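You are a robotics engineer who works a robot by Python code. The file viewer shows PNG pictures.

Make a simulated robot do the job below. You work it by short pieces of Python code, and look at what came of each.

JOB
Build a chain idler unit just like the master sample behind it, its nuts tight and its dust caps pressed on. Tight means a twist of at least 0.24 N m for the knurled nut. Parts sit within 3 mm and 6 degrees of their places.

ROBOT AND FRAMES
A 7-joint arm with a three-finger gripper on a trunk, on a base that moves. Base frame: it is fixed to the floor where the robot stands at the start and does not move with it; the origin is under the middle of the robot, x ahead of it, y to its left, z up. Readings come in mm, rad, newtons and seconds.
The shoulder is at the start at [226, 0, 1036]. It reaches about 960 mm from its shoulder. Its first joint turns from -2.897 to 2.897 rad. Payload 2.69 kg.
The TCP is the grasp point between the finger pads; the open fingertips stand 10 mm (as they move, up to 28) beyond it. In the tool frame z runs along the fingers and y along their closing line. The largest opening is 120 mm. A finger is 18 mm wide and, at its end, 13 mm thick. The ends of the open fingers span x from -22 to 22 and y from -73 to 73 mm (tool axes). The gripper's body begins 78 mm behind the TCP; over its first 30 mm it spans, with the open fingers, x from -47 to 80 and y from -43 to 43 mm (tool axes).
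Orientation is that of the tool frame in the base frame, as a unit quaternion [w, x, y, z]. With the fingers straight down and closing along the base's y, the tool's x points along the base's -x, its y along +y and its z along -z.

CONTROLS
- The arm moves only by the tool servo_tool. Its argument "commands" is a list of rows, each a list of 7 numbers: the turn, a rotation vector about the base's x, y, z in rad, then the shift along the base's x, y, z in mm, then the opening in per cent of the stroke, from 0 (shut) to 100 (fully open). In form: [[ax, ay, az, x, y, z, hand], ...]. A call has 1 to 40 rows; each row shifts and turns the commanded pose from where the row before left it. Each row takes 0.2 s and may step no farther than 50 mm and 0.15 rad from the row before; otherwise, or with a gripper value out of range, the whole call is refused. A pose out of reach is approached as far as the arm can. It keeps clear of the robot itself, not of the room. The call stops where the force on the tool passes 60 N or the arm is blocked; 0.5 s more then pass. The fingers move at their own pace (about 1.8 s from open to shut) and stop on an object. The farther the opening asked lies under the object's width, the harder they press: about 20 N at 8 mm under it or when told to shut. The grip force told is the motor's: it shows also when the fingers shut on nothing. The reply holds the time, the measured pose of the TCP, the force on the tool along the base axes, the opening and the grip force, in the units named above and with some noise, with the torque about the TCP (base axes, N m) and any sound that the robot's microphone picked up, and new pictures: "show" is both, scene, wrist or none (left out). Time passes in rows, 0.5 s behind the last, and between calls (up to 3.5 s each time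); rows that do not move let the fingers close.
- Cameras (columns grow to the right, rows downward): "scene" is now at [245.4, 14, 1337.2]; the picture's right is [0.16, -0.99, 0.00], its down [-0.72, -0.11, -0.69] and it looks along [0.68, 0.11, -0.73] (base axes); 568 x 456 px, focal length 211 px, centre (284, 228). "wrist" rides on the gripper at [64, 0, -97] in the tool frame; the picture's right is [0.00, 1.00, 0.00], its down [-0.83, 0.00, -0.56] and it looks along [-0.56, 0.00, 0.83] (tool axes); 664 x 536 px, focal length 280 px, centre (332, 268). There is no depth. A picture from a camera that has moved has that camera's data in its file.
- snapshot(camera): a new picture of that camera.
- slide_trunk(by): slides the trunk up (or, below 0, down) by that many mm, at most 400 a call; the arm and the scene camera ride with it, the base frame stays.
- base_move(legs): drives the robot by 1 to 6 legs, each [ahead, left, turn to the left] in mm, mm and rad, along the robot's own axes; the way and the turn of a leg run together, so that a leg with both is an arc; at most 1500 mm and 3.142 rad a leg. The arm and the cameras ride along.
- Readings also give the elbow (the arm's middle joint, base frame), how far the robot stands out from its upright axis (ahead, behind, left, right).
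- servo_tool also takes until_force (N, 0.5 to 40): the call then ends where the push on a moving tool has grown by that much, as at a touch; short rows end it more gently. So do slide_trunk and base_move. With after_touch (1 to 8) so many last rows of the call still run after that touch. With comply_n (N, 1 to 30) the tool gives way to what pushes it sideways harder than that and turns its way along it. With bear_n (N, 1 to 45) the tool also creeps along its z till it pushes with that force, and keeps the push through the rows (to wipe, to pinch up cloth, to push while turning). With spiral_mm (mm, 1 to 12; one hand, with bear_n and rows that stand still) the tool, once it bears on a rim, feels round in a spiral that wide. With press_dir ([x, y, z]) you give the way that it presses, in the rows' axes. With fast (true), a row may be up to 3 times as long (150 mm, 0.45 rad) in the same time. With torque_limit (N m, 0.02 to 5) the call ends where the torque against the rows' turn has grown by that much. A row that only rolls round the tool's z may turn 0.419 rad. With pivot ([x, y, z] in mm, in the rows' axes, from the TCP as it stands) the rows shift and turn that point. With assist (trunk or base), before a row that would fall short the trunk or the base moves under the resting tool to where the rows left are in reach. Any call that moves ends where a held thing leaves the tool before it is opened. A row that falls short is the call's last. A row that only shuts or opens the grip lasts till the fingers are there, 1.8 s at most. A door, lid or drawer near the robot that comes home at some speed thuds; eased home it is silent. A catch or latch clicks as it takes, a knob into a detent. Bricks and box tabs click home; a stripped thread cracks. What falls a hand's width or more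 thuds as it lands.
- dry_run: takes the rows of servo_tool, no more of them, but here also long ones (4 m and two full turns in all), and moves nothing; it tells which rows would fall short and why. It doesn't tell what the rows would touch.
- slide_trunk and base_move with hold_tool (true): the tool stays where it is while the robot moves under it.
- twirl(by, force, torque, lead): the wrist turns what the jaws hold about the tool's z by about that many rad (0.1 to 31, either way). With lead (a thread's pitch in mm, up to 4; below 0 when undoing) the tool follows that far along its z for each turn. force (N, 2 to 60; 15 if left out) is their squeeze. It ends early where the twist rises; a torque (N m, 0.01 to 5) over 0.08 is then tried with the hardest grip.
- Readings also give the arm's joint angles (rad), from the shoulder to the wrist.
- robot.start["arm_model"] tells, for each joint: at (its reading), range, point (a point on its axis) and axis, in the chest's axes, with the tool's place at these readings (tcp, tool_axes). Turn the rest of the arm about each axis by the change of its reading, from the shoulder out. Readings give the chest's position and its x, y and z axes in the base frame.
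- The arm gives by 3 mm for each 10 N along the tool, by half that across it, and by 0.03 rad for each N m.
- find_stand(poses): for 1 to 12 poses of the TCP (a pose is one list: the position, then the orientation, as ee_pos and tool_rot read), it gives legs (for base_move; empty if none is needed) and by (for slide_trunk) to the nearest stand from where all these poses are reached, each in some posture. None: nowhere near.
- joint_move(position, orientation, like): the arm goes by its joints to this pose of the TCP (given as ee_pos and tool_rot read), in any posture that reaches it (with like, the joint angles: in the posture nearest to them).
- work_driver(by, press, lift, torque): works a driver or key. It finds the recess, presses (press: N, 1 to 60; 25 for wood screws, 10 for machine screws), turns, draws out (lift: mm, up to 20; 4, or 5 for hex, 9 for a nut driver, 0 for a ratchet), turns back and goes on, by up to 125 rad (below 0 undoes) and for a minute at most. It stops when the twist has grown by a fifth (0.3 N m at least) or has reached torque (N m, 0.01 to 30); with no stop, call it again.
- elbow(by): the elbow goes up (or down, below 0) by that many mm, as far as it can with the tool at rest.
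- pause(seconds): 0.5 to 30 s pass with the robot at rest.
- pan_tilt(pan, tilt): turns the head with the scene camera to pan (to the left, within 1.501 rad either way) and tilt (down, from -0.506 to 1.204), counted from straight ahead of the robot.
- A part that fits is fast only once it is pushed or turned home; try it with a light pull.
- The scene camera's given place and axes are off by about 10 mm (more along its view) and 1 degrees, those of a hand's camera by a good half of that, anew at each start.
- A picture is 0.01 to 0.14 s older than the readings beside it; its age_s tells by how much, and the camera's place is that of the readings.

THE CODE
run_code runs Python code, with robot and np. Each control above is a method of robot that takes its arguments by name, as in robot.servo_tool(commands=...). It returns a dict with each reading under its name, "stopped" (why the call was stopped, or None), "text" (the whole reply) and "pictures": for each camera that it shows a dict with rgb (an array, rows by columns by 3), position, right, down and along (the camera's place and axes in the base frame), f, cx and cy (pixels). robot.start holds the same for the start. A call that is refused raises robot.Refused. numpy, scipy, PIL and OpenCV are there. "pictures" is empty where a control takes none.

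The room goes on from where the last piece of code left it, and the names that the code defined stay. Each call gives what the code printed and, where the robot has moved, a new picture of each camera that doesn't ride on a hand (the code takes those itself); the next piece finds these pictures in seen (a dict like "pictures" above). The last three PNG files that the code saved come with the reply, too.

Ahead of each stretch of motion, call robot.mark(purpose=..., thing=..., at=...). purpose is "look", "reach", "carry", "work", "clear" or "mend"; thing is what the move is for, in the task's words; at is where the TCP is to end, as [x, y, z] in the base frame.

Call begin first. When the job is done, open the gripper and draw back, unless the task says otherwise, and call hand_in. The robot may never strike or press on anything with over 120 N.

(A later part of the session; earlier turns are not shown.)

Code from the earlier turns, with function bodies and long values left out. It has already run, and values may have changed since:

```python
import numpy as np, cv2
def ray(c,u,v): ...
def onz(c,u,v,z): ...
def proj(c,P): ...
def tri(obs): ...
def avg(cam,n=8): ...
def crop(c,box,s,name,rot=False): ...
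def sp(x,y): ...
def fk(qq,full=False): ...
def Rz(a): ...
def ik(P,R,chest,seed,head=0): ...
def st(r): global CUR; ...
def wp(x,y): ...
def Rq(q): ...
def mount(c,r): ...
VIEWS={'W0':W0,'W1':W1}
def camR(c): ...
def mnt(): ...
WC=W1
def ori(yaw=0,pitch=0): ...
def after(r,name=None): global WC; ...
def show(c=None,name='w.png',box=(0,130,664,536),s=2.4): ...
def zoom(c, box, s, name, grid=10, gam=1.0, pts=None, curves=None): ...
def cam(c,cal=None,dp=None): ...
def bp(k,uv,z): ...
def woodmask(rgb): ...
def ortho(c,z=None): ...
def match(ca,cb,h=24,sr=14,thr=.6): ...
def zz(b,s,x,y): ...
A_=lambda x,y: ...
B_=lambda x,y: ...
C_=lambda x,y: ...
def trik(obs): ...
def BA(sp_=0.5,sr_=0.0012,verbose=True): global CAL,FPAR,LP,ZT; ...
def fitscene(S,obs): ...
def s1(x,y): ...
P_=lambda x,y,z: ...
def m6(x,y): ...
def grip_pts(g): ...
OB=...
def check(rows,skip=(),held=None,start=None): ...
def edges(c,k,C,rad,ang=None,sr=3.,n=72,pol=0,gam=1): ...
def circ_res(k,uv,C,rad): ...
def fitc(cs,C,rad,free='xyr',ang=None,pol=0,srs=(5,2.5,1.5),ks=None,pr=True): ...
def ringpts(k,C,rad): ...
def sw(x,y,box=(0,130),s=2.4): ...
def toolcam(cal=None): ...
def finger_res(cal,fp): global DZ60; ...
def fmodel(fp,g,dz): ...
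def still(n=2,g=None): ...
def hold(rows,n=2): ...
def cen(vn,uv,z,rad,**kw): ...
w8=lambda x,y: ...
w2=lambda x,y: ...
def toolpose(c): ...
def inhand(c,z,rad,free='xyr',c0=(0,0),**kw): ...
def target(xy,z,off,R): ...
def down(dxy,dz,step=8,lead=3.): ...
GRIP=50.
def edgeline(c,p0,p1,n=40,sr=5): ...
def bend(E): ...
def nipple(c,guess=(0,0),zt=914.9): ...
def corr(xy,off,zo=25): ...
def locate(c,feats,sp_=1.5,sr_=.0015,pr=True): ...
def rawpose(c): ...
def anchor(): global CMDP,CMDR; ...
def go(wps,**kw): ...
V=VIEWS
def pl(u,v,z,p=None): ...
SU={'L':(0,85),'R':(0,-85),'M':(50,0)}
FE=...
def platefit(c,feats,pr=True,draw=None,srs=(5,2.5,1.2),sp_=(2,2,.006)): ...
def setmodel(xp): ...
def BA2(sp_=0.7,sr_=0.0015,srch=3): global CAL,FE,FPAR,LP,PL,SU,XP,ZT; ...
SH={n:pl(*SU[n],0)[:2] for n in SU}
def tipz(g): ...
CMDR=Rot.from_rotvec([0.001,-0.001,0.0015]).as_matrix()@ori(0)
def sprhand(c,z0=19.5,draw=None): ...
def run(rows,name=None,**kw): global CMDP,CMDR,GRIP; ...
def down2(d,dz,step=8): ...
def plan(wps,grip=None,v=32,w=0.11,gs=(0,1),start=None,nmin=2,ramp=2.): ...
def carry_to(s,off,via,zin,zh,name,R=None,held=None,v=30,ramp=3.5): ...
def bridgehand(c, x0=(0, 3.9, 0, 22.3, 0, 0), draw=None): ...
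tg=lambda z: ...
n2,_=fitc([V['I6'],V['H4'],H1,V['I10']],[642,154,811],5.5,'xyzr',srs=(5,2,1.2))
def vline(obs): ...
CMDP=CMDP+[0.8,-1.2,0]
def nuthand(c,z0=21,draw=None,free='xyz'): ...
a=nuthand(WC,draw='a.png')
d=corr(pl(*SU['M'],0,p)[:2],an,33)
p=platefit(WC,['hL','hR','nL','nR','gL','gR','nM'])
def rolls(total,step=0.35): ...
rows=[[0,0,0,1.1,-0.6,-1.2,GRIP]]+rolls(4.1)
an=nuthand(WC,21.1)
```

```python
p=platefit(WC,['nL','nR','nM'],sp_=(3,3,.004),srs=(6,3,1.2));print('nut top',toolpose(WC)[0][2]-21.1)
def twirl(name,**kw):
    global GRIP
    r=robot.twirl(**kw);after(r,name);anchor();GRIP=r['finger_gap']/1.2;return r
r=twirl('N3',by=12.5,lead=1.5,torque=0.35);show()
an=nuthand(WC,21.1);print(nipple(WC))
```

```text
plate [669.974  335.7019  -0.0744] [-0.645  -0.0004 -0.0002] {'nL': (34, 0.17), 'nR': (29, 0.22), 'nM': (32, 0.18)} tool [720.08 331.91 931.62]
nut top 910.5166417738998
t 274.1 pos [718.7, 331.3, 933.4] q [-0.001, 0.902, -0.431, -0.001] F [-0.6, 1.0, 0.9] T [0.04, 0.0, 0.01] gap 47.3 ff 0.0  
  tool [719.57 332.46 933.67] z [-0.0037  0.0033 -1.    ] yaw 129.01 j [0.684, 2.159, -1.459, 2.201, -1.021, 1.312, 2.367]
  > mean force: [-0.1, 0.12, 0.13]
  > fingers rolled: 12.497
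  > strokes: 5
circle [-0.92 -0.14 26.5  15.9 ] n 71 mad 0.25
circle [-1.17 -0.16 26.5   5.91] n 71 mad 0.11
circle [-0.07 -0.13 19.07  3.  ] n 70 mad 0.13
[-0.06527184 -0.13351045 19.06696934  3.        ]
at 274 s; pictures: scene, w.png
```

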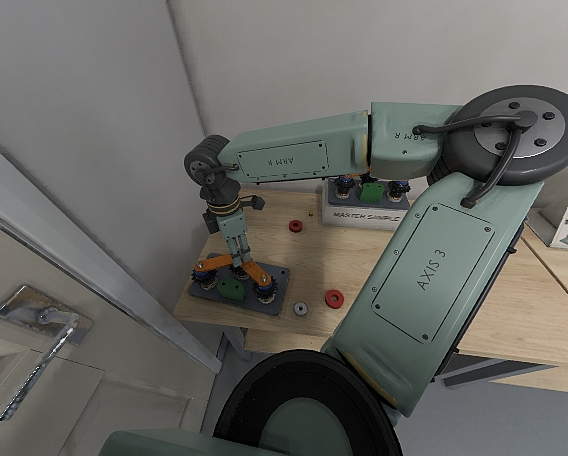

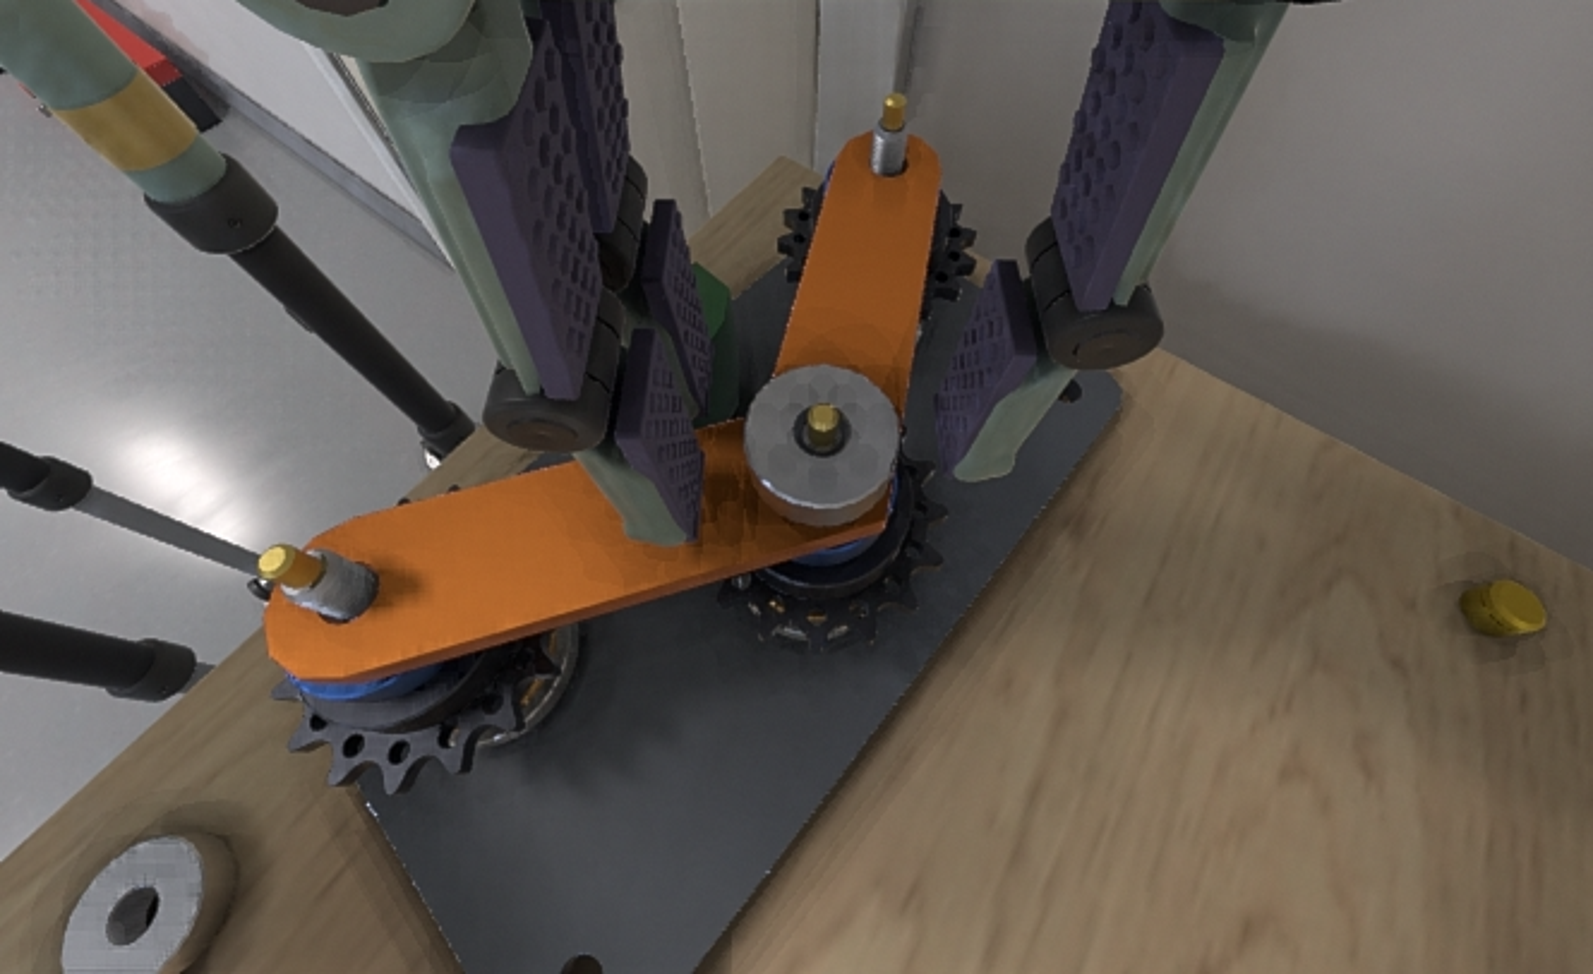

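```python
print(r['text'])
def nutz(c,s,feats,z0):
    p=platefit(c,feats,sp_=(3,3,.004),srs=(6,3,1.2));k=cam(c);C=pl(*SU[s],z0,p)
    a=np.degrees(np.arctan2(*(C[:2]-k['position'][:2])[::-1]))
    x=fitc(c,C,15.9,'z',ang=(a-70,a+70),srs=(5,2,1.2))[0];y=fitc(c,x[:3],5.9,'z',srs=(2,1.2))[0]
    return (x[2]+y[2])/2
print(nutz(V['N2'],'M',['nL','nR','nM'],911),nutz(WC,'M',['nL','nR','nM'],908))
P,R=toolpose(WC);print(corr(pl(*SU['M'],0,WC['PL'])[:2],(0,0),25))
```

```text
time: 274.1
ee_pos: [718.7, 331.3, 933.4]
tool_rot: [-0.001, 0.902, -0.431, -0.001]
force: [-0.6, 1.0, 0.9]
mean force: [-0.1, 0.12, 0.13]
ft_torque: [0.04, 0.0, 0.01]
finger_gap: 47.3
finger_force: 0.0
joint angles: [0.684, 2.159, -1.459, 2.201, -1.021, 1.312, 2.367]
elbow: [657.8, -21.4, 1243.5]
trunk travel left (down, up): [-615.0, -2.0]
robot x, y, heading: [180.4, 143.4, -0.002]
stands out: [605.0, 306.0, 306.0, 306.0]
chest position: [303.5, 142.4, 1038.5]
chest axes: [[1.0, -0.0014, 0.0], [0.0014, 1.0, 0.0], [0.0, 0.0, 1.0]]
head pan, tilt: [0.155, 0.812]
fingers rolled: 12.497
strokes: 5
plate [669.974  335.7019  -0.0744] [-0.645  -0.0004 -0.0002] {'nL': (34, 0.17), 'nR': (29, 0.22), 'nM': (32, 0.18)} tool [720.06 331.9  931.61]
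circle [719.88 331.98 911.41  15.9 ] n 71 mad 0.25
circle [719.88 331.98 912.19   5.9 ] n 66 mad 0.22
plate [670.0017 335.6915  -0.0704] [-0.5283 -0.0008 -0.0002] {'nL': (33, 0.09), 'nR': (30, 0.15), 'nM': (33, 0.14)} tool [719.58 332.38 933.09]
circle [719.92 332.17 908.86  15.9 ] n 72 mad 0.2
circle [719.92 332.17 910.15   5.9 ] n 71 mad 0.25
911.7988327636956 909.5067647171275
[ 0.4241826  -0.27702302]
at 274 s; pictures: none, as the robot has not moved
```

```python
r=run([[0,0,0,0.3,-0.2,-2.5,GRIP],[0,0,0,0.1,-0.1,-2,GRIP]],'N4')
r=twirl('N5',by=28,lead=1.5,torque=0.35);show()
print(nutz(WC,'M',['nL','nR','nM'],905))
```

```text
t 274.8 pos [719.1, 329.3, 928.0] q [-0.001, 0.903, -0.43, -0.001] F [-0.1, 0.5, -1.1] T [0.03, -0.02, 0.0] gap 47.3 ff 0.1  
  tool [721.45 331.64 928.07] z [-0.0021  0.0027 -1.    ] yaw 129.05 j [0.675, 2.094, -1.442, 2.206, -1.068, 1.358, 2.398]
  > joints allow a turn about the tool's z of: [0.524, -5.585]
  e_cam [ 1.91  0.06 -0.96] e_ee [-0.43 -2.28 -1.03] erot [-0.0006 -0.0016  0.0007]
t 334.3 pos [718.9, 329.2, 930.7] q [0.002, 0.86, -0.51, -0.004] F [1.0, -0.5, 0.0] T [-0.02, -0.01, 0.0] gap 47.8 ff 0.0  
  tool [719.75 332.34 930.14] z [-0.0088  0.0019 -1.    ] yaw 118.76 j [0.679, 2.159, -1.471, 2.199, -1.023, 1.311, 2.543]
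  > mean force: [-0.05, -0.36, 0.31]
  > fingers rolled: 12.741
  > strokes: 5
plate [669.7791 335.758   -0.0704] [-0.8876  0.0002 -0.0001] {'nL': (36, 0.08), 'nR': (25, 0.42), 'nM': (34, 0.47)} tool [719.76 332.35 929.26]
circle [719.7  332.24 906.15  15.9 ] n 72 mad 0.16
circle [719.7  332.24 907.76   5.9 ] n 65 mad 0.29
906.954049571533
at 334 s; pictures: scene, w.png
```

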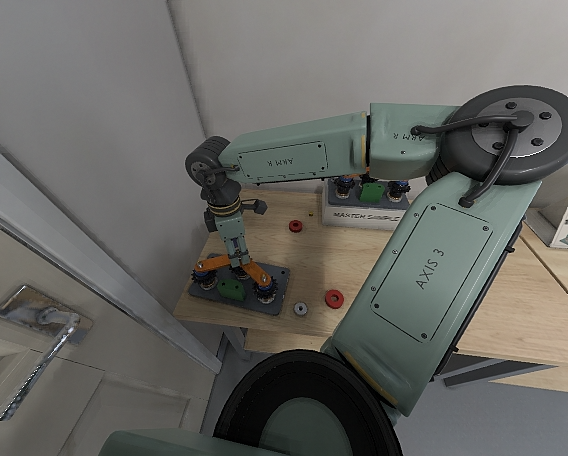

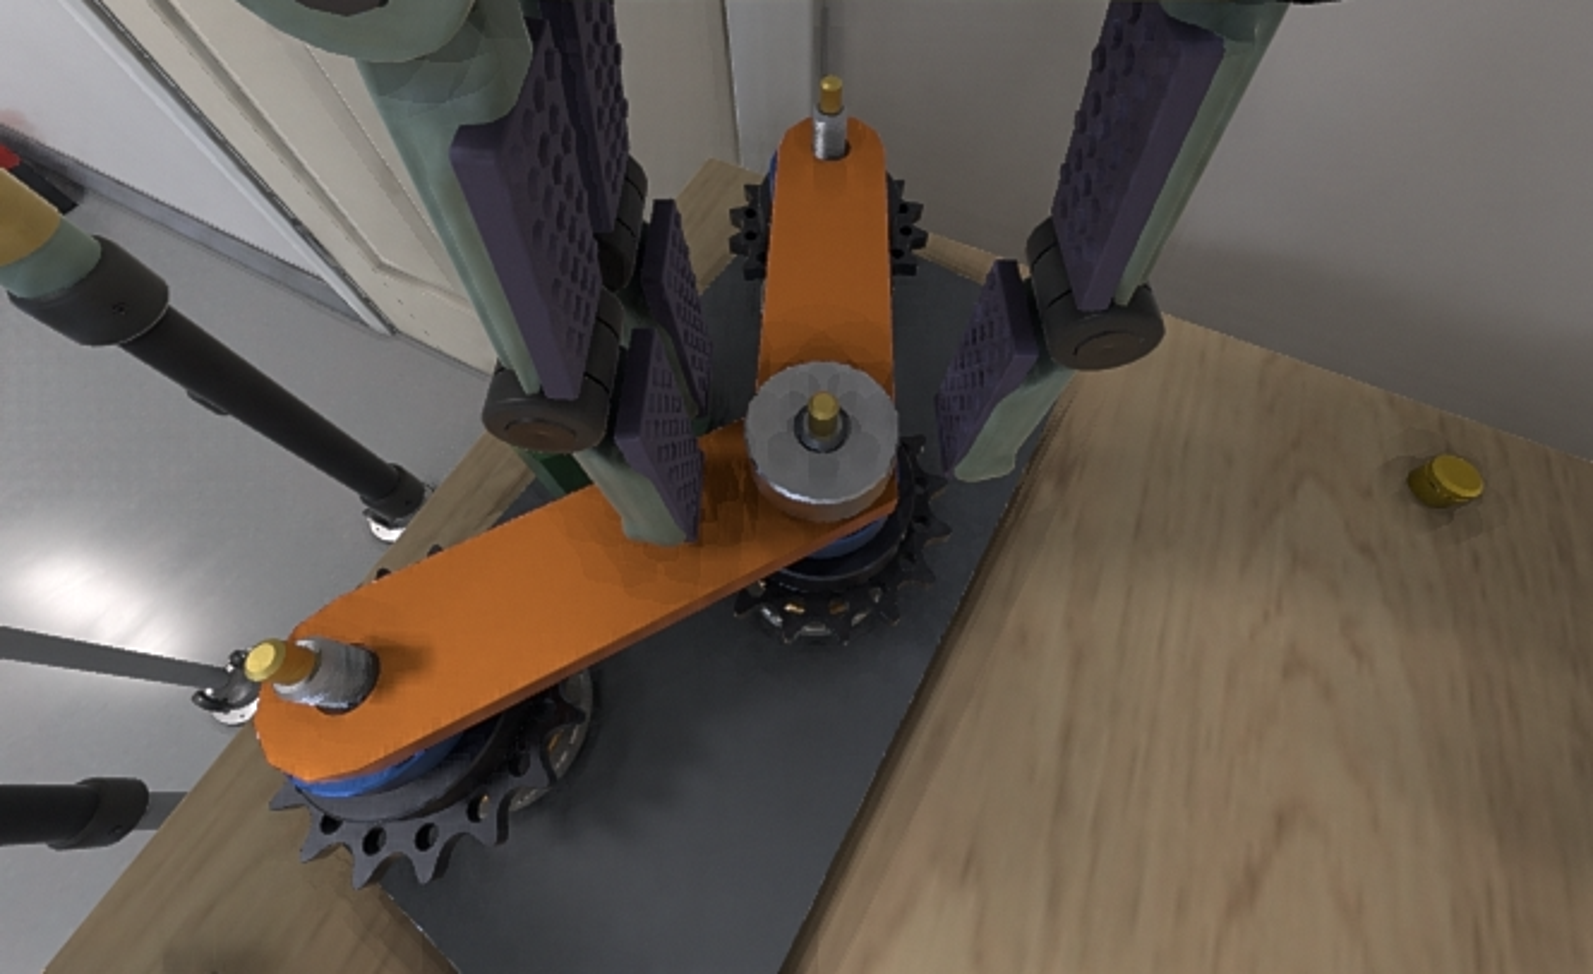

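```python
print(r['text'][-200:])
r=run([[0,0,0,0,0,-2.2,GRIP],[0,0,0,0,0,-1.8,GRIP]],'N6')
r=twirl('N7',by=12,lead=1.5,torque=0.35);show();print(r['text'][-300:])
print(nutz(WC,'M',['nL','nR','nM'],905))
```

```text
5.0, 306.0, 306.0, 306.0]
chest position: [303.6, 142.9, 1039.1]
chest axes: [[1.0, -0.0014, 0.0], [0.0014, 1.0, 0.0], [0.0, 0.0, 1.0]]
head pan, tilt: [0.155, 0.812]
fingers rolled: 12.741
strokes: 5
t 335.1 pos [720.4, 329.4, 927.0] q [0.001, 0.86, -0.51, -0.003] F [0.2, 0.3, -0.2] T [0.0, -0.01, -0.01] gap 47.8 ff 0.1  
  tool [721.96 331.28 925.54] z [-0.0076  0.0004 -1.    ] yaw 118.74 j [0.67, 2.096, -1.454, 2.201, -1.068, 1.354, 2.574]
  > joints allow a turn about the tool's z of: [0.349, -5.76]
  e_cam [ 2.64  0.51 -0.88] e_ee [ 1.07 -1.37  0.58] erot [-0.0015 -0.0012 -0.0003]
t 381.9 pos [718.6, 330.3, 935.3] q [-0.002, 0.912, 0.41, -0.008] F [0.0, 0.6, 0.6] T [0.04, 0.01, 0.02] gap 47.2 ff 0.1 STOP it turns too hard, or the strokes slip, at about 0.34 N m
  tool [719.34 331.64 934.81] z [-0.0171 -0.0038 -0.9998] yaw -131.67 j [0.644, 1.963, -1.375, 2.187, -1.122, 1.501, 0.717]
  > mean force: [-0.1, -0.19, 0.02]
  > fingers rolled: 3.665
  > strokes: 4
  > stopped: it turns too hard, or the strokes slip, at about 0.34 N m
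.4, -0.002]
stands out: [609.0, 306.0, 306.0, 306.0]
chest position: [303.5, 142.9, 1038.7]
chest axes: [[1.0, -0.0014, 0.0001], [0.0014, 1.0, 0.0], [-0.0001, 0.0, 1.0]]
head pan, tilt: [0.155, 0.812]
fingers rolled: 3.665
strokes: 4
stopped: it turns too hard, or the strokes slip, at about 0.34 N m
plate [668.8509 334.7403  -0.072 ] [0.3189 0.0001 0.0002] {'nL': (34, 0.11), 'nR': (26, 0.06), 'nM': (36, 0.14)} tool [719.32 331.64 935.14]
circle [718.76 331.14 903.86  15.9 ] n 72 mad 0.13
circle [718.76 331.14 905.     5.9 ] n 62 mad 0.16
904.4303118906273
at 382 s; pictures: scene, w.png
```

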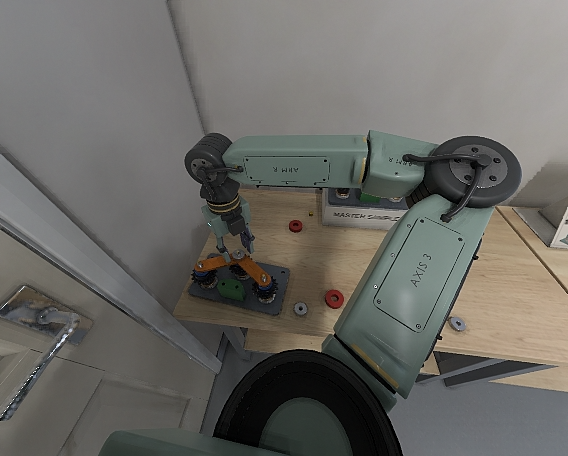

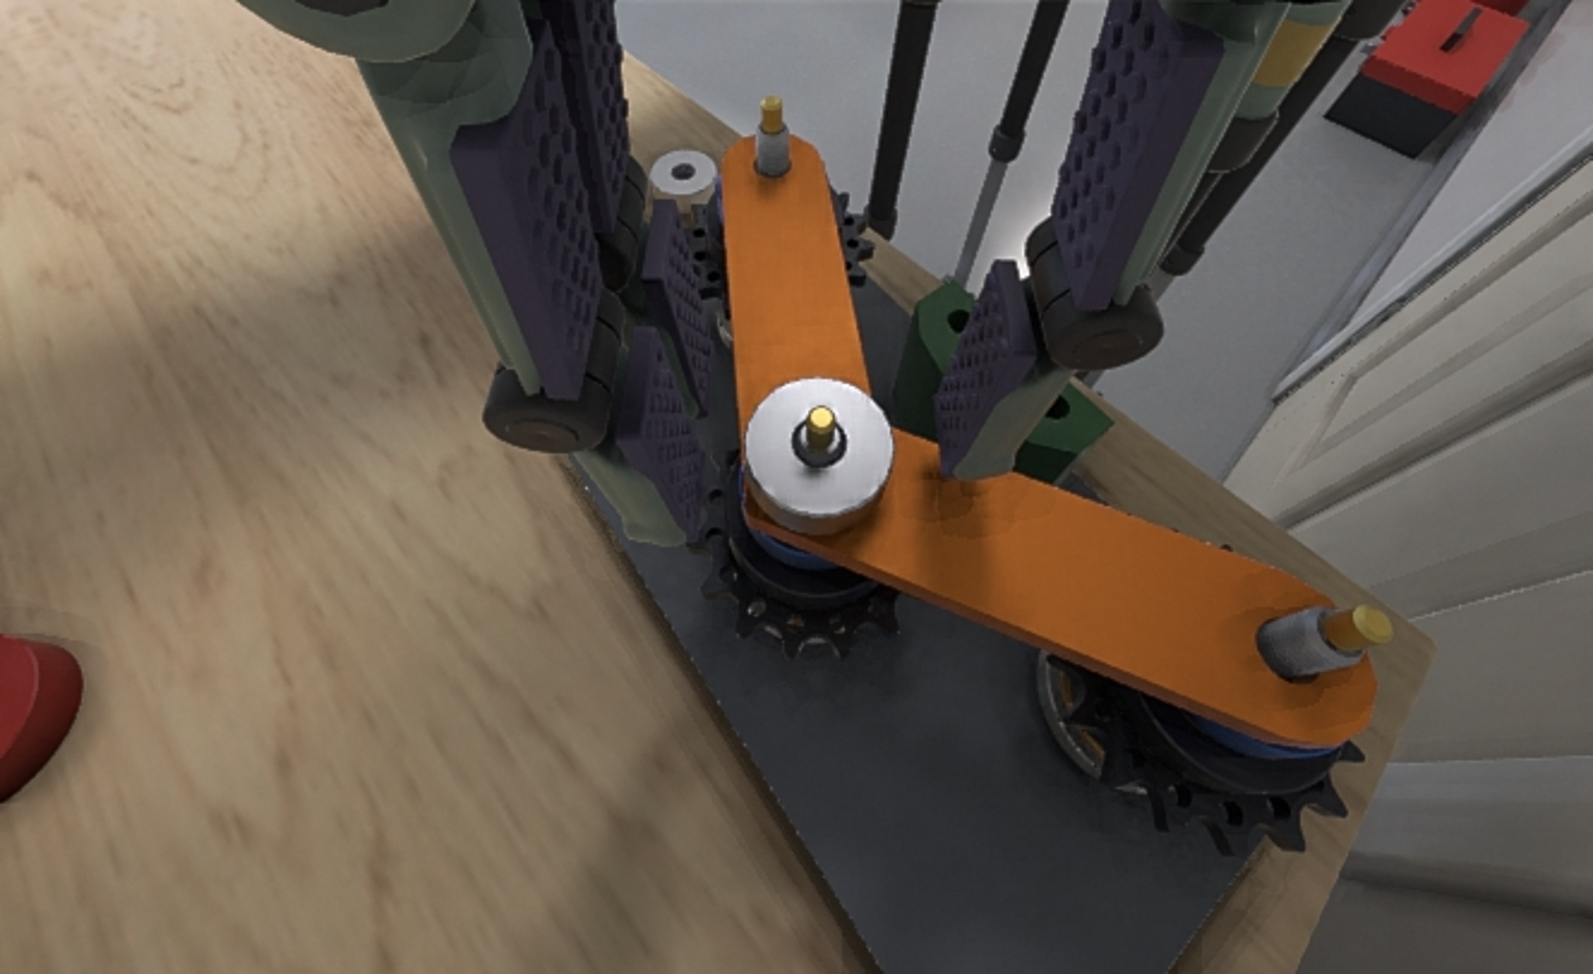

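```python
robot.mark(purpose='clear',thing='knurled nut',at=[720,331,968])
OB['nutM']=(*SH['M'],16,905)
rows=go([((719.5,331,968),ori(-122))],v=20);check(rows,skip=[n for n in OB if n.startswith('br')])
r=run(rows,'C1')
robot.mark(purpose='reach',thing='knurled nut',at=[642,154,831])
r=robot.base_move(legs=[[-50,0,0]]);after(r,'C2');anchor();print(r['chest position'])
rows=go([((655,230,965),ori(-70)),((n2[0],n2[1]+2,885),ori(-15)),((n2[0],n2[1],845),None)],grip=46,w=.13)
check(rows,skip=['nut2']+[n for n in OB if n.startswith('br')])
```

```text
rows 4 clear [((6.7, 0), 'nutM'), ((12.3, 0), 'shM'), ((23.6, 0), 'blM')] every row is in reach
t 383.8 pos [720.1, 331.3, 966.2] q [-0.001, 0.875, 0.483, 0.001] F [0.5, 0.3, 0.3] T [0.02, -0.02, 0.02] gap 47.2 ff 0.0  
  tool [720.17 332.91 966.99] z [ 0.0002 -0.0022 -1.    ] yaw -122.09 j [0.63, 1.913, -1.267, 2.155, -1.121, 1.62, 0.579]
  > joints allow a turn about the tool's z of: [2.443, -3.665]
  e_cam [ 0.67  1.91 -1.01] e_ee [ 0.6  0.3 -1.8] erot [-0.0022 -0.0002 -0.0016]
t 385.1 pos [672.2, 330.5, 967.0] q [0.0, 0.875, 0.483, 0.0] F [1.3, 0.6, -0.3] T [-0.01, -0.03, -0.01] gap 47.2 ff 0.0  
  tool [670.18 332.61 966.51] z [-0.0002 -0.0003 -1.    ] yaw -122.17 j [0.63, 1.913, -1.267, 2.157, -1.121, 1.62, 0.581]
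[255.3, 142.7, 1039.3]
rows 18 clear [((7.9, 10), 'shR'), ((17.0, 17), 'table'), ((17.1, 17), 'spR'), ((22.9, 0), 'shM'), ((23.7, 12), 'blR'), ((24.8, 17), 'hubR')] every row is in reach
at 385 s; pictures: scene
```

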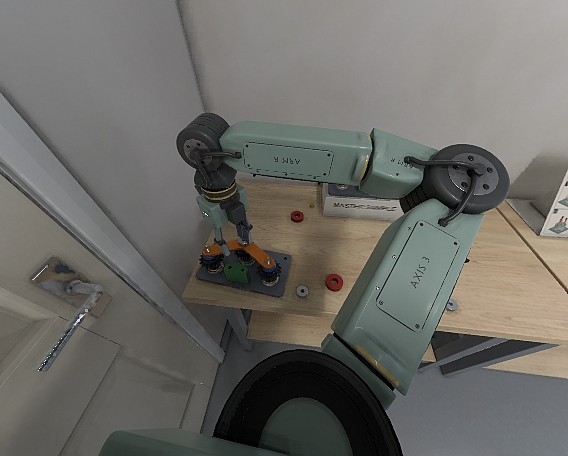

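```python
p=platefit(WC,['nR','nM','gL','gR'],sp_=(3,3,.004),srs=(6,3,1.2))
rows=go([((650,195,966),ori(-50)),((n2[0],n2[1]+.5,895),ori(-15)),((n2[0],n2[1],831.5),None)],grip=46,w=.13)
check(rows,skip=['nut2'])
assert np.hypot(p[0]-669,p[1]-334.8)<3
r=run(hold(rows,1)+still(1,18)+still(2,18),'G19');show()
a=nuthand(WC)
```

```text
plate [667.8771 335.4283  -0.0703] [ 0.8909 -0.0001  0.0003] {'nR': (20, 0.27), 'nM': (36, 0.07), 'gL': (35, 0.12), 'gR': (36, 0.1)} tool [670.15 332.6  967.42]
rows 19 clear [((4.3, 18), 'table'), ((13.8, 18), 'spR'), ((22.6, 11), 'shR'), ((23.8, 0), 'shM'), ((24.8, 17), 'hubR')] every row is in reach
t 390.4 pos [642.4, 152.5, 833.3] q [0.001, 0.132, 0.991, 0.001] F [-0.2, -0.2, -0.4] T [-0.03, 0.07, -0.05] gap 30.7 ff 20.1  
  tool [641.46 152.36 833.42] z [ 0.0012  0.0024 -1.    ] yaw -15.19 j [1.223, 1.609, -1.475, 2.515, -1.471, 1.592, -1.583]
  > mean force: [0.23, 0.11, 0.05]
  > joints allow a turn about the tool's z of: [4.538, -1.396]
  e_cam [-1.01 -1.94  1.92] e_ee [-0.06 -1.8   1.8 ] erot [ 0.0024 -0.0012 -0.0032]
circle [ 0.73 -0.16 22.98 15.9 ] n 72 mad 0.21
circle [ 0.76 -0.45 22.98  5.54] n 68 mad 0.28
at 390 s; pictures: scene, w.png
```

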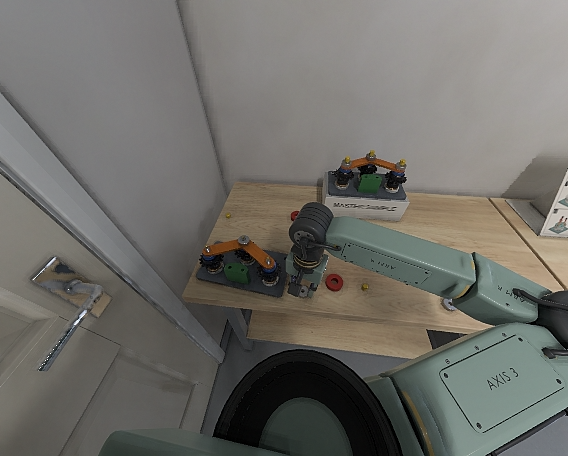

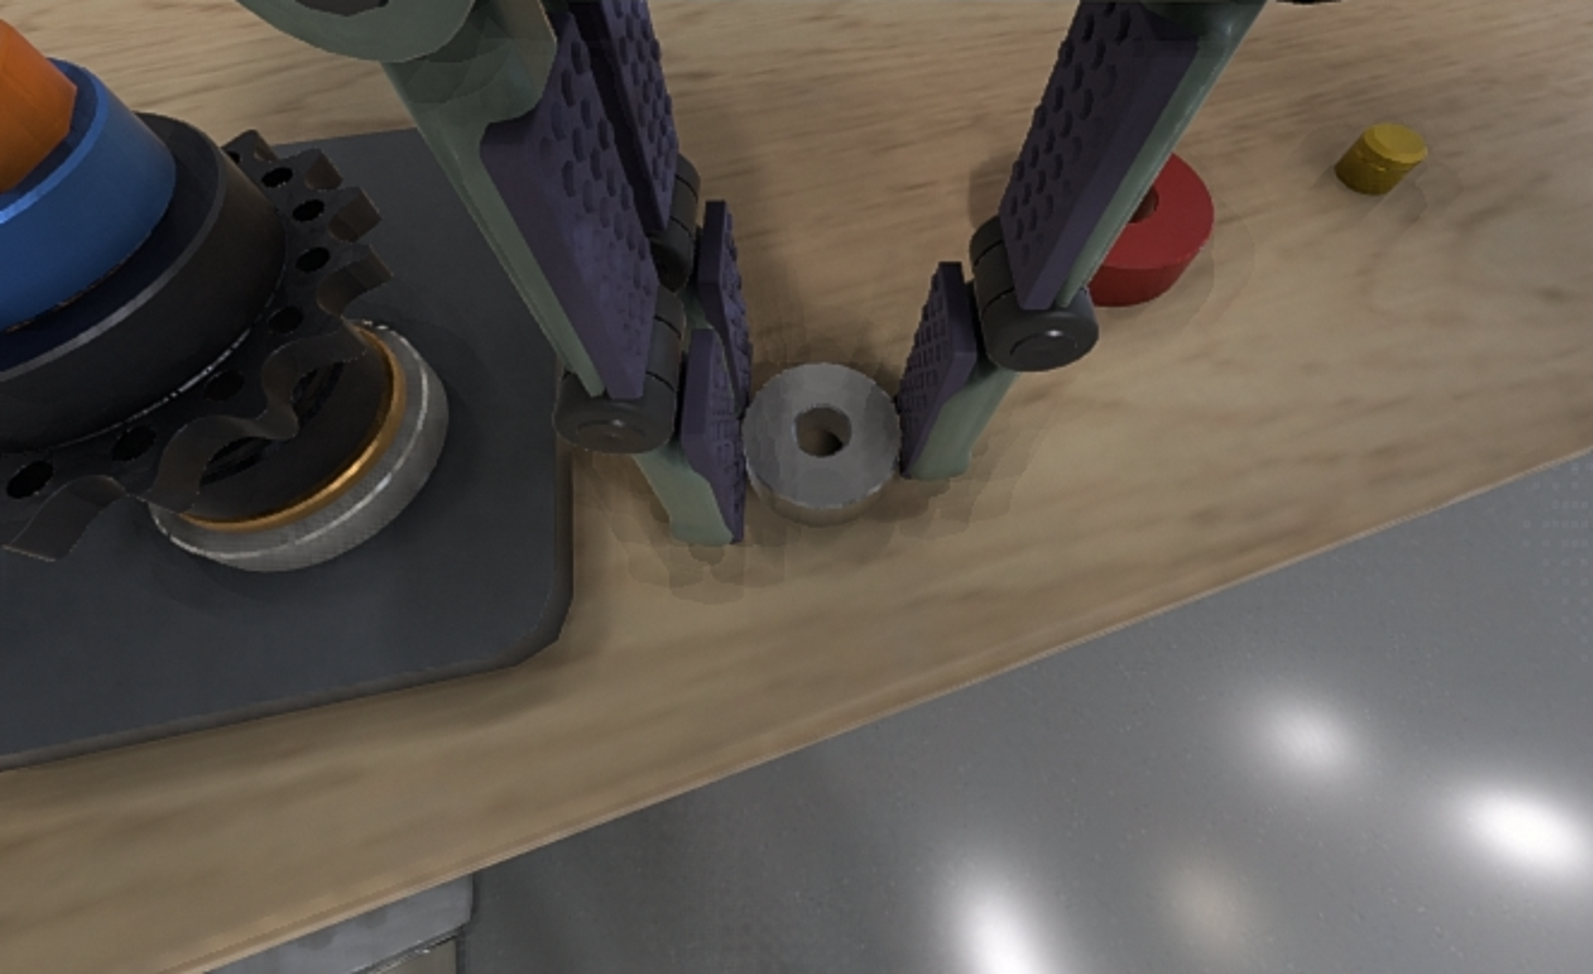

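```python
del OB['nut2'];zn=a[2]
robot.mark(purpose='carry',thing='knurled nut',at=[665,249,937])
r=carry_to('R',a,[((CMDP[0],CMDP[1],875),None),((646,180,962),ori(0))],972,955,'H19',R=ori(18),held=(16,35));show()
an=nuthand(WC,zn,free='xy')
p=platefit(WC,['hL','nL','gL','gR','hR'],sp_=(3,3,.004),srs=(6,3,1.2))
d=corr(pl(*SU['R'],0,p)[:2],an,35);print(d)
```

```text
rows 11 clear [((1.2, 0), 'table'), ((23.8, 0), 'spR')] every row is in reach
t 393.2 pos [664.2, 248.4, 956.4] q [-0.002, -0.156, 0.988, -0.001] F [-0.2, 0.9, -1.3] T [-0.01, 0.02, -0.03] gap 30.7 ff 19.8  
  tool [666.08 248.69 957.56] z [-0.0028 -0.0023 -1.    ] yaw 17.92 j [0.878, 1.824, -1.201, 2.285, -1.134, 1.674, -1.981]
  > mean force: [0.26, 0.24, -0.49]
  > joints allow a turn about the tool's z of: [5.061, -1.047]
  e_cam [ 0.89 -1.05  2.56] e_ee [-1.   -1.34  1.4 ] erot [-0.0023  0.0028 -0.0015]
circle [ 0.7   0.02 22.98 15.9 ] n 64 mad 0.23
circle [ 0.26 -0.2  22.98  5.9 ] n 52 mad 0.12
plate [671.4114 335.078   -0.0694] [ 0.4743  0.0004 -0.    ] {'nL': (36, 0.2), 'gL': (36, 0.21), 'gR': (36, 0.13), 'hR': (15, 0.52)} tool [666.08 248.72 958.04]
[0.20897286 1.82023898]
at 393 s; pictures: scene, w.png
```

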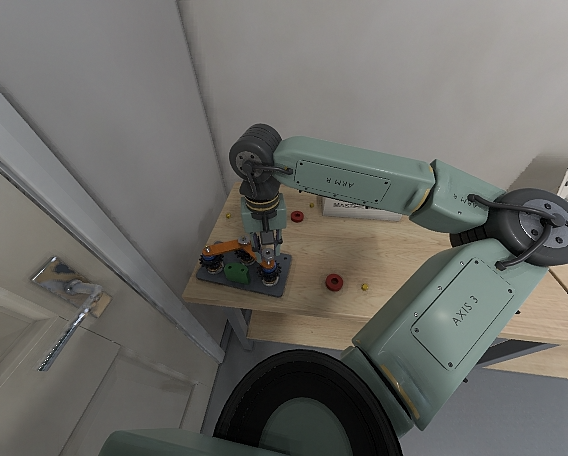

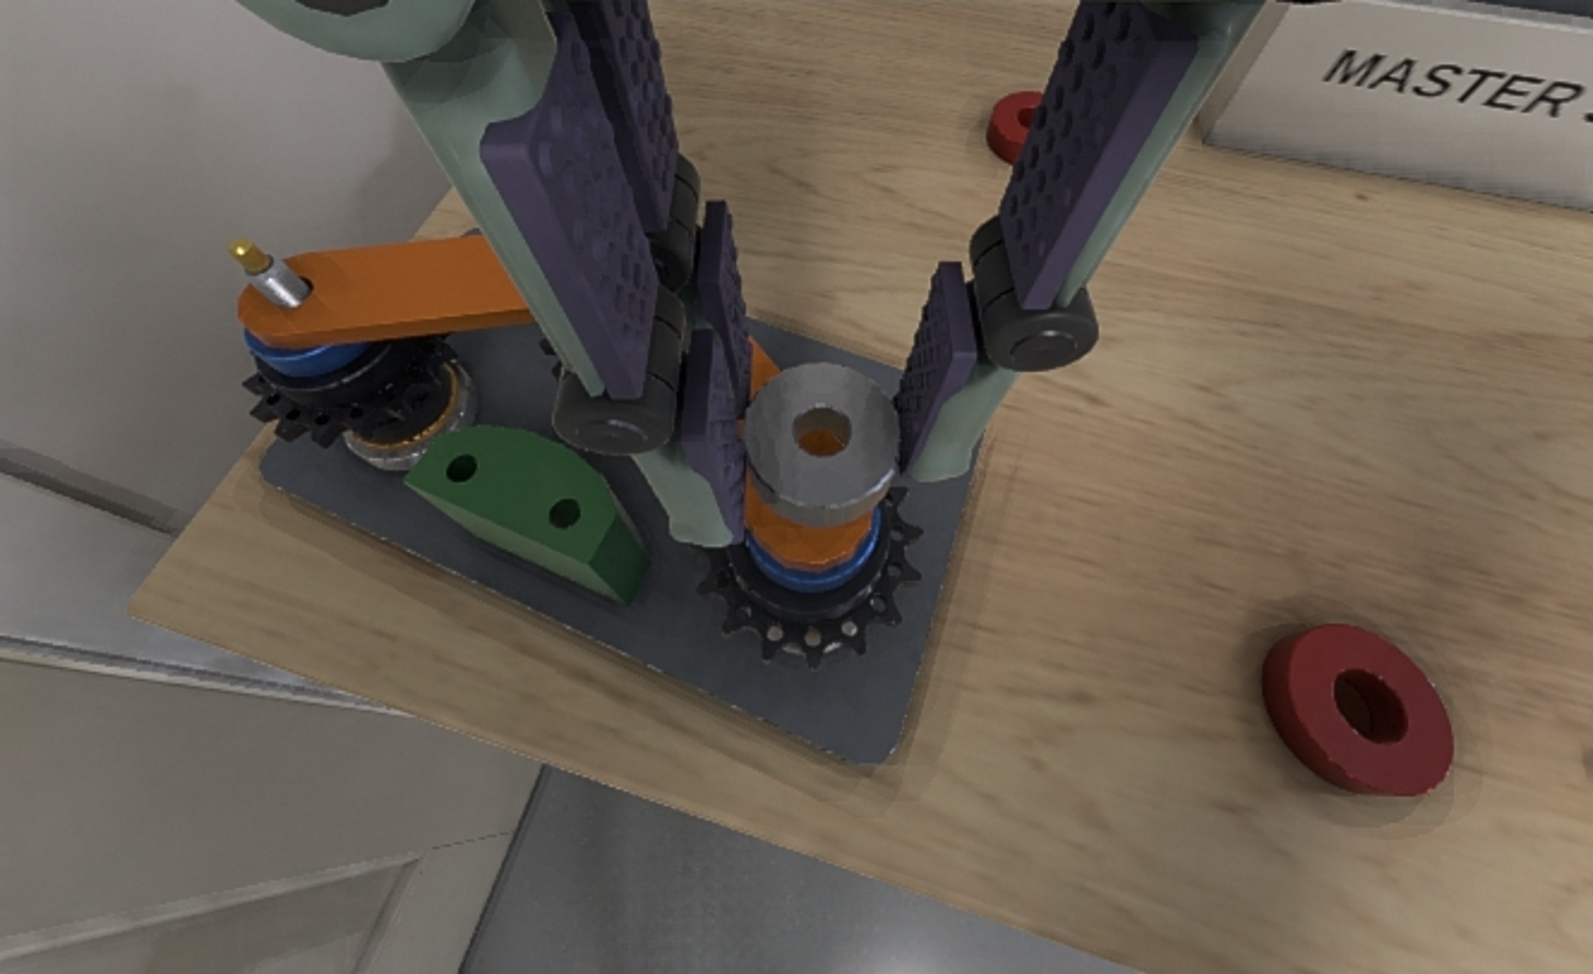

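```python
for s in SU: FE['b'+s]=((*SU[s],874.2),18,'near')
p=platefit(WC,['nL','gL','gR','bR'],sp_=(3,3,.004),srs=(4,2,1.2))
d=corr(pl(*SU['R'],0,p)[:2],(0.5,0),35);print(d)
P,R=toolpose(WC)
rows=[[0,0,0,float(d[0]*.65),float(d[1]*.65),-2,GRIP],[0,0,0,float(d[0]*.35),float(d[1]*.35),-3,GRIP]]+[[0,0,0,0,0,-3.5,GRIP]]*3+[[0,0,0,0,0,-1.3,GRIP]]*7
r=run(rows,'N8',until_force=4,comply_n=2);show()
an=nuthand(WC,zn);p=platefit(WC,['nL','gL','gR','bR']);print(nipple(WC),corr(pl(*SU['R'],0,p)[:2],(0,0),35))
```

```text
plate [671.2904 334.8581  -0.0702] [0.2803 0.0003 0.0001] {'nL': (36, 0.25), 'gL': (36, 0.26), 'gR': (36, 0.09), 'bR': (32, 0.42)} tool [666.07 248.71 957.83]
[-0.16364388  1.57022728]
t 396.0 pos [664.9, 249.2, 934.9] q [-0.002, -0.156, 0.988, -0.001] F [1.3, -0.4, -0.2] T [-0.03, 0.06, -0.03] gap 31.1 ff 19.6 STOP stopped in row 12: the force on the tool changed by as much as was asked; the commanded pose now lies on the row's line, as far along as the tool got
  tool [664.55 249.47 934.65] z [-0.004  -0.0041 -1.    ] yaw 17.98 j [0.874, 1.801, -1.253, 2.313, -1.183, 1.644, -1.969]
  > joints allow a turn about the tool's z of: [5.061, -1.047]
  > stopped in row 12: the force on the tool changed by as much as was asked; the commanded pose now lies on the row's line, as far along as the tool got
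  e_cam [-0.47 -1.6   3.86] e_ee [-0.12 -1.87  4.1 ] erot [-0.0036  0.0033  0.    ]
circle [-0.65 -0.21 25.42 15.9 ] n 70 mad 0.2
circle [-0.56 -0.28 25.42  6.01] n 64 mad 0.1
plate [670.1929 333.8176  -0.0718] [ 0.2192  0.0005 -0.0004] {'nL': (27, 0.17), 'gL': (36, 0.15), 'gR': (36, 0.17), 'bR': (34, 0.24)} tool [664.6  249.52 934.91]
circle [-0.13  0.63 20.31  3.  ] n 53 mad 0.19
[-0.12706025  0.63490546 20.30847178  3.        ] [-0.37647981 -0.35817326]
at 396 s; pictures: scene, w.png
```

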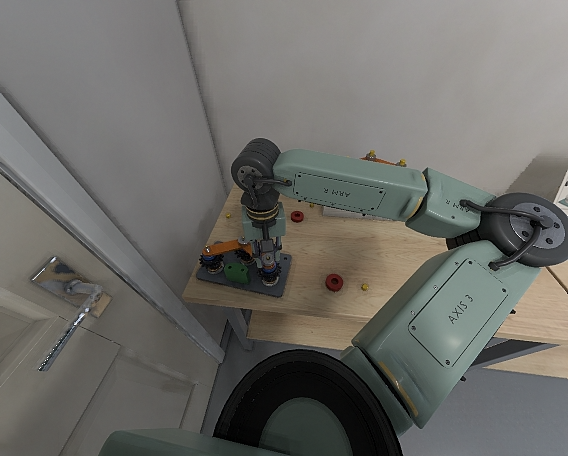

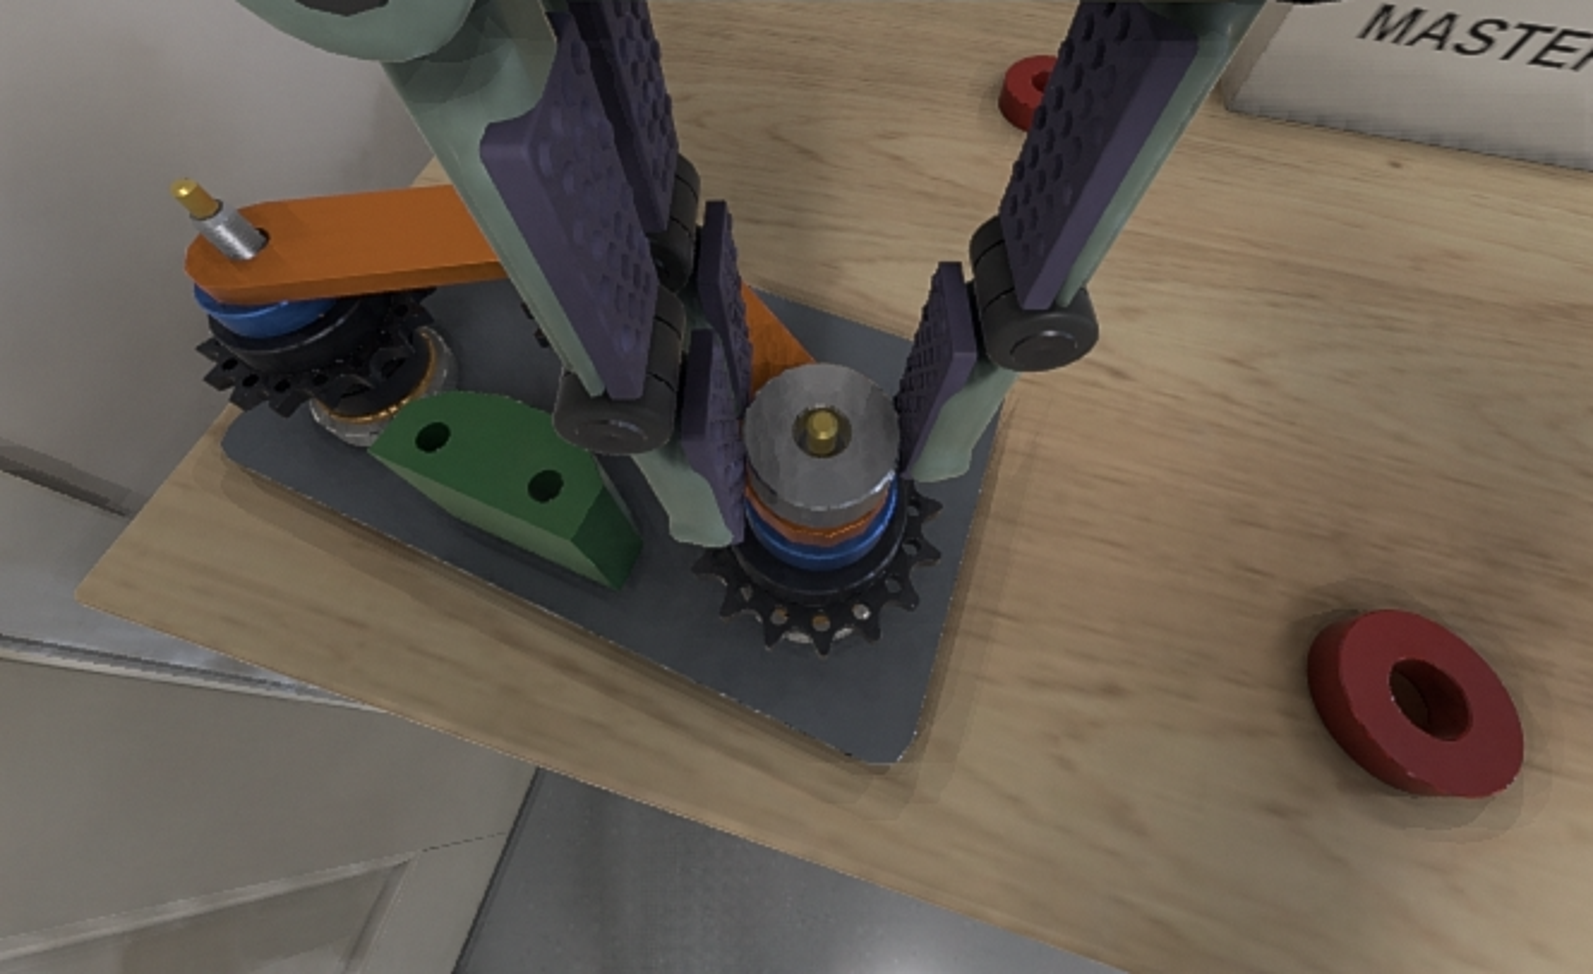

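```python
robot.mark(purpose='work',thing='knurled nut',at=[665,249,927])
def rolls(total,step=0.41,g=None):
    ax=CMDR[:,2];n=int(np.ceil(abs(total)/step+0.8));wts=np.ones(n);wts[0]=.6;wts[-1]=.6
    return [[*map(float,ax*total*w_/wts.sum()),0,0,0,GRIP if g is None else g/1.2] for w_ in wts]
r=run(rolls(4.0),'N9',bear_n=3,torque_limit=0.2);show();print(r['elbow'])
an=nuthand(WC,zn)
```

```text
t 398.8 pos [663.7, 250.2, 933.9] q [0.002, 0.962, -0.273, -0.005] F [-5.1, 0.9, 3.4] T [0.07, 0.09, 0.04] gap 31.1 ff 19.8  
  tool [663.51 251.68 934.45] z [-0.0105 -0.0026 -0.9999] yaw 148.41 j [0.979, 2.18, -1.389, 2.314, -0.984, 1.293, 1.854]
  > joints allow a turn about the tool's z of: [1.047, -5.061]
  e_cam [-1.22  2.35 -0.33] e_ee [-1.03  0.86 -0.88] erot [ 0.0015  0.0065 -0.0069]
[545.1, -80.8, 1248.0]
circle [-0.5  -0.08 24.38 15.9 ] n 68 mad 0.2
circle [-0.75 -0.14 24.38  5.97] n 72 mad 0.1
at 399 s; pictures: scene, w.png
```

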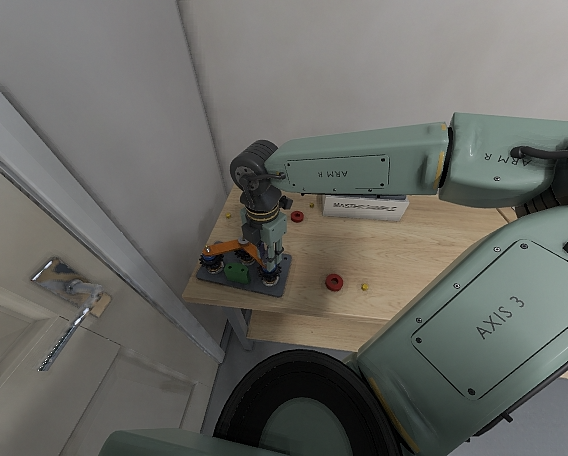

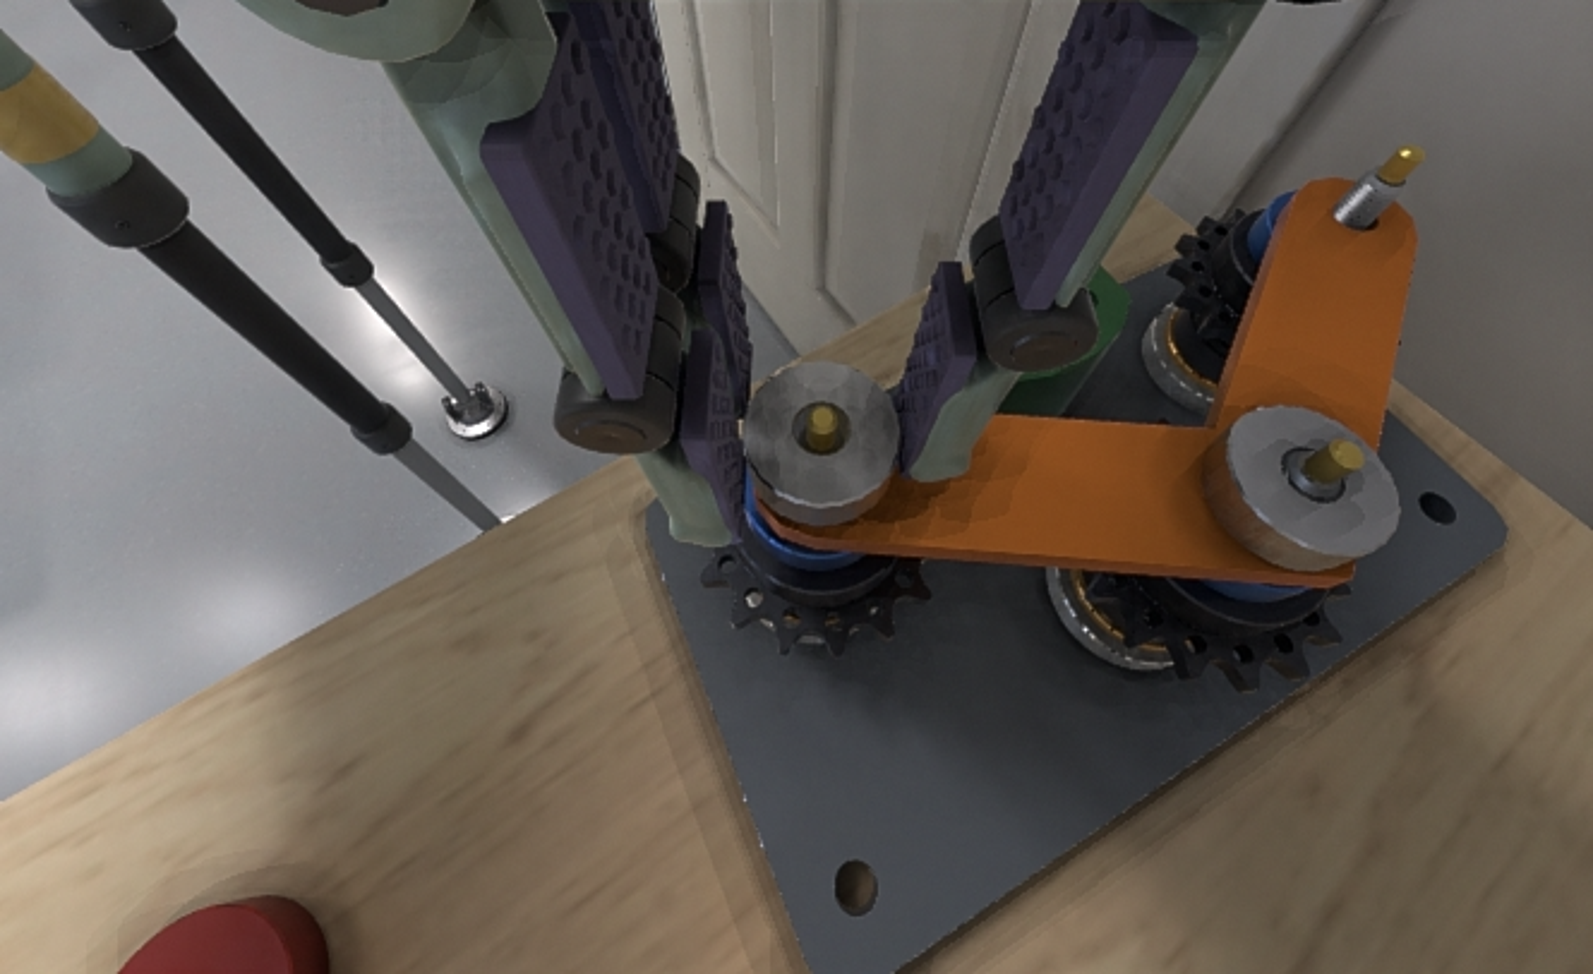

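```python
print(list(VIEWS.keys())[-14:])
c=robot.snapshot(camera='wrist')['pictures']['wrist'];c['gap']=CUR['finger_gap']
from PIL import Image
Image.fromarray(c['rgb']).resize((1328,1072),Image.BICUBIC).save('a.png')
x=nuthand(c,23.5,draw='b.png');print(x)
print({k:CUR[k] for k in CUR if k not in('text','pictures')})
```

```text
['H18', 'N1', 'N2', 'N3', 'N4', 'N5', 'N6', 'N7', 'C1', 'C2', 'G19', 'H19', 'N8', 'N9']
circle [-0.55 -0.09 24.42 15.9 ] n 67 mad 0.2
circle [-0.77 -0.15 24.42  5.97] n 72 mad 0.08
[-0.54692319 -0.08719754 24.4236498  15.9       ]
{'stopped': None, 'time': 398.8, 'ee_pos': [663.7, 250.2, 933.9], 'tool_rot': [0.002, 0.962, -0.273, -0.005], 'force': [-5.1, 0.9, 3.4], 'ft_torque': [0.07, 0.09, 0.04], 'finger_gap': 31.1, 'finger_force': 19.8, 'joint angles': [0.979, 2.18, -1.389, 2.314, -0.984, 1.293, 1.854], 'elbow': [545.1, -80.8, 1248.0], "joints allow a turn about the tool's z of": [1.047, -5.061], 'trunk travel left (down, up)': [-616.0, -2.0], 'robot x, y, heading': [128.9, 144.4, -0.001], 'stands out': [616.0, 306.0, 306.0, 306.0], 'chest position': [254.2, 142.3, 1038.0], 'chest axes': [[1.0, -0.0021, 0.0006], [0.0021, 1.0, 0.0], [-0.0006, 0.0, 1.0]], 'head pan, tilt': [0.155, 0.812]}
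at 399 s; pictures: a.png, b.png
```

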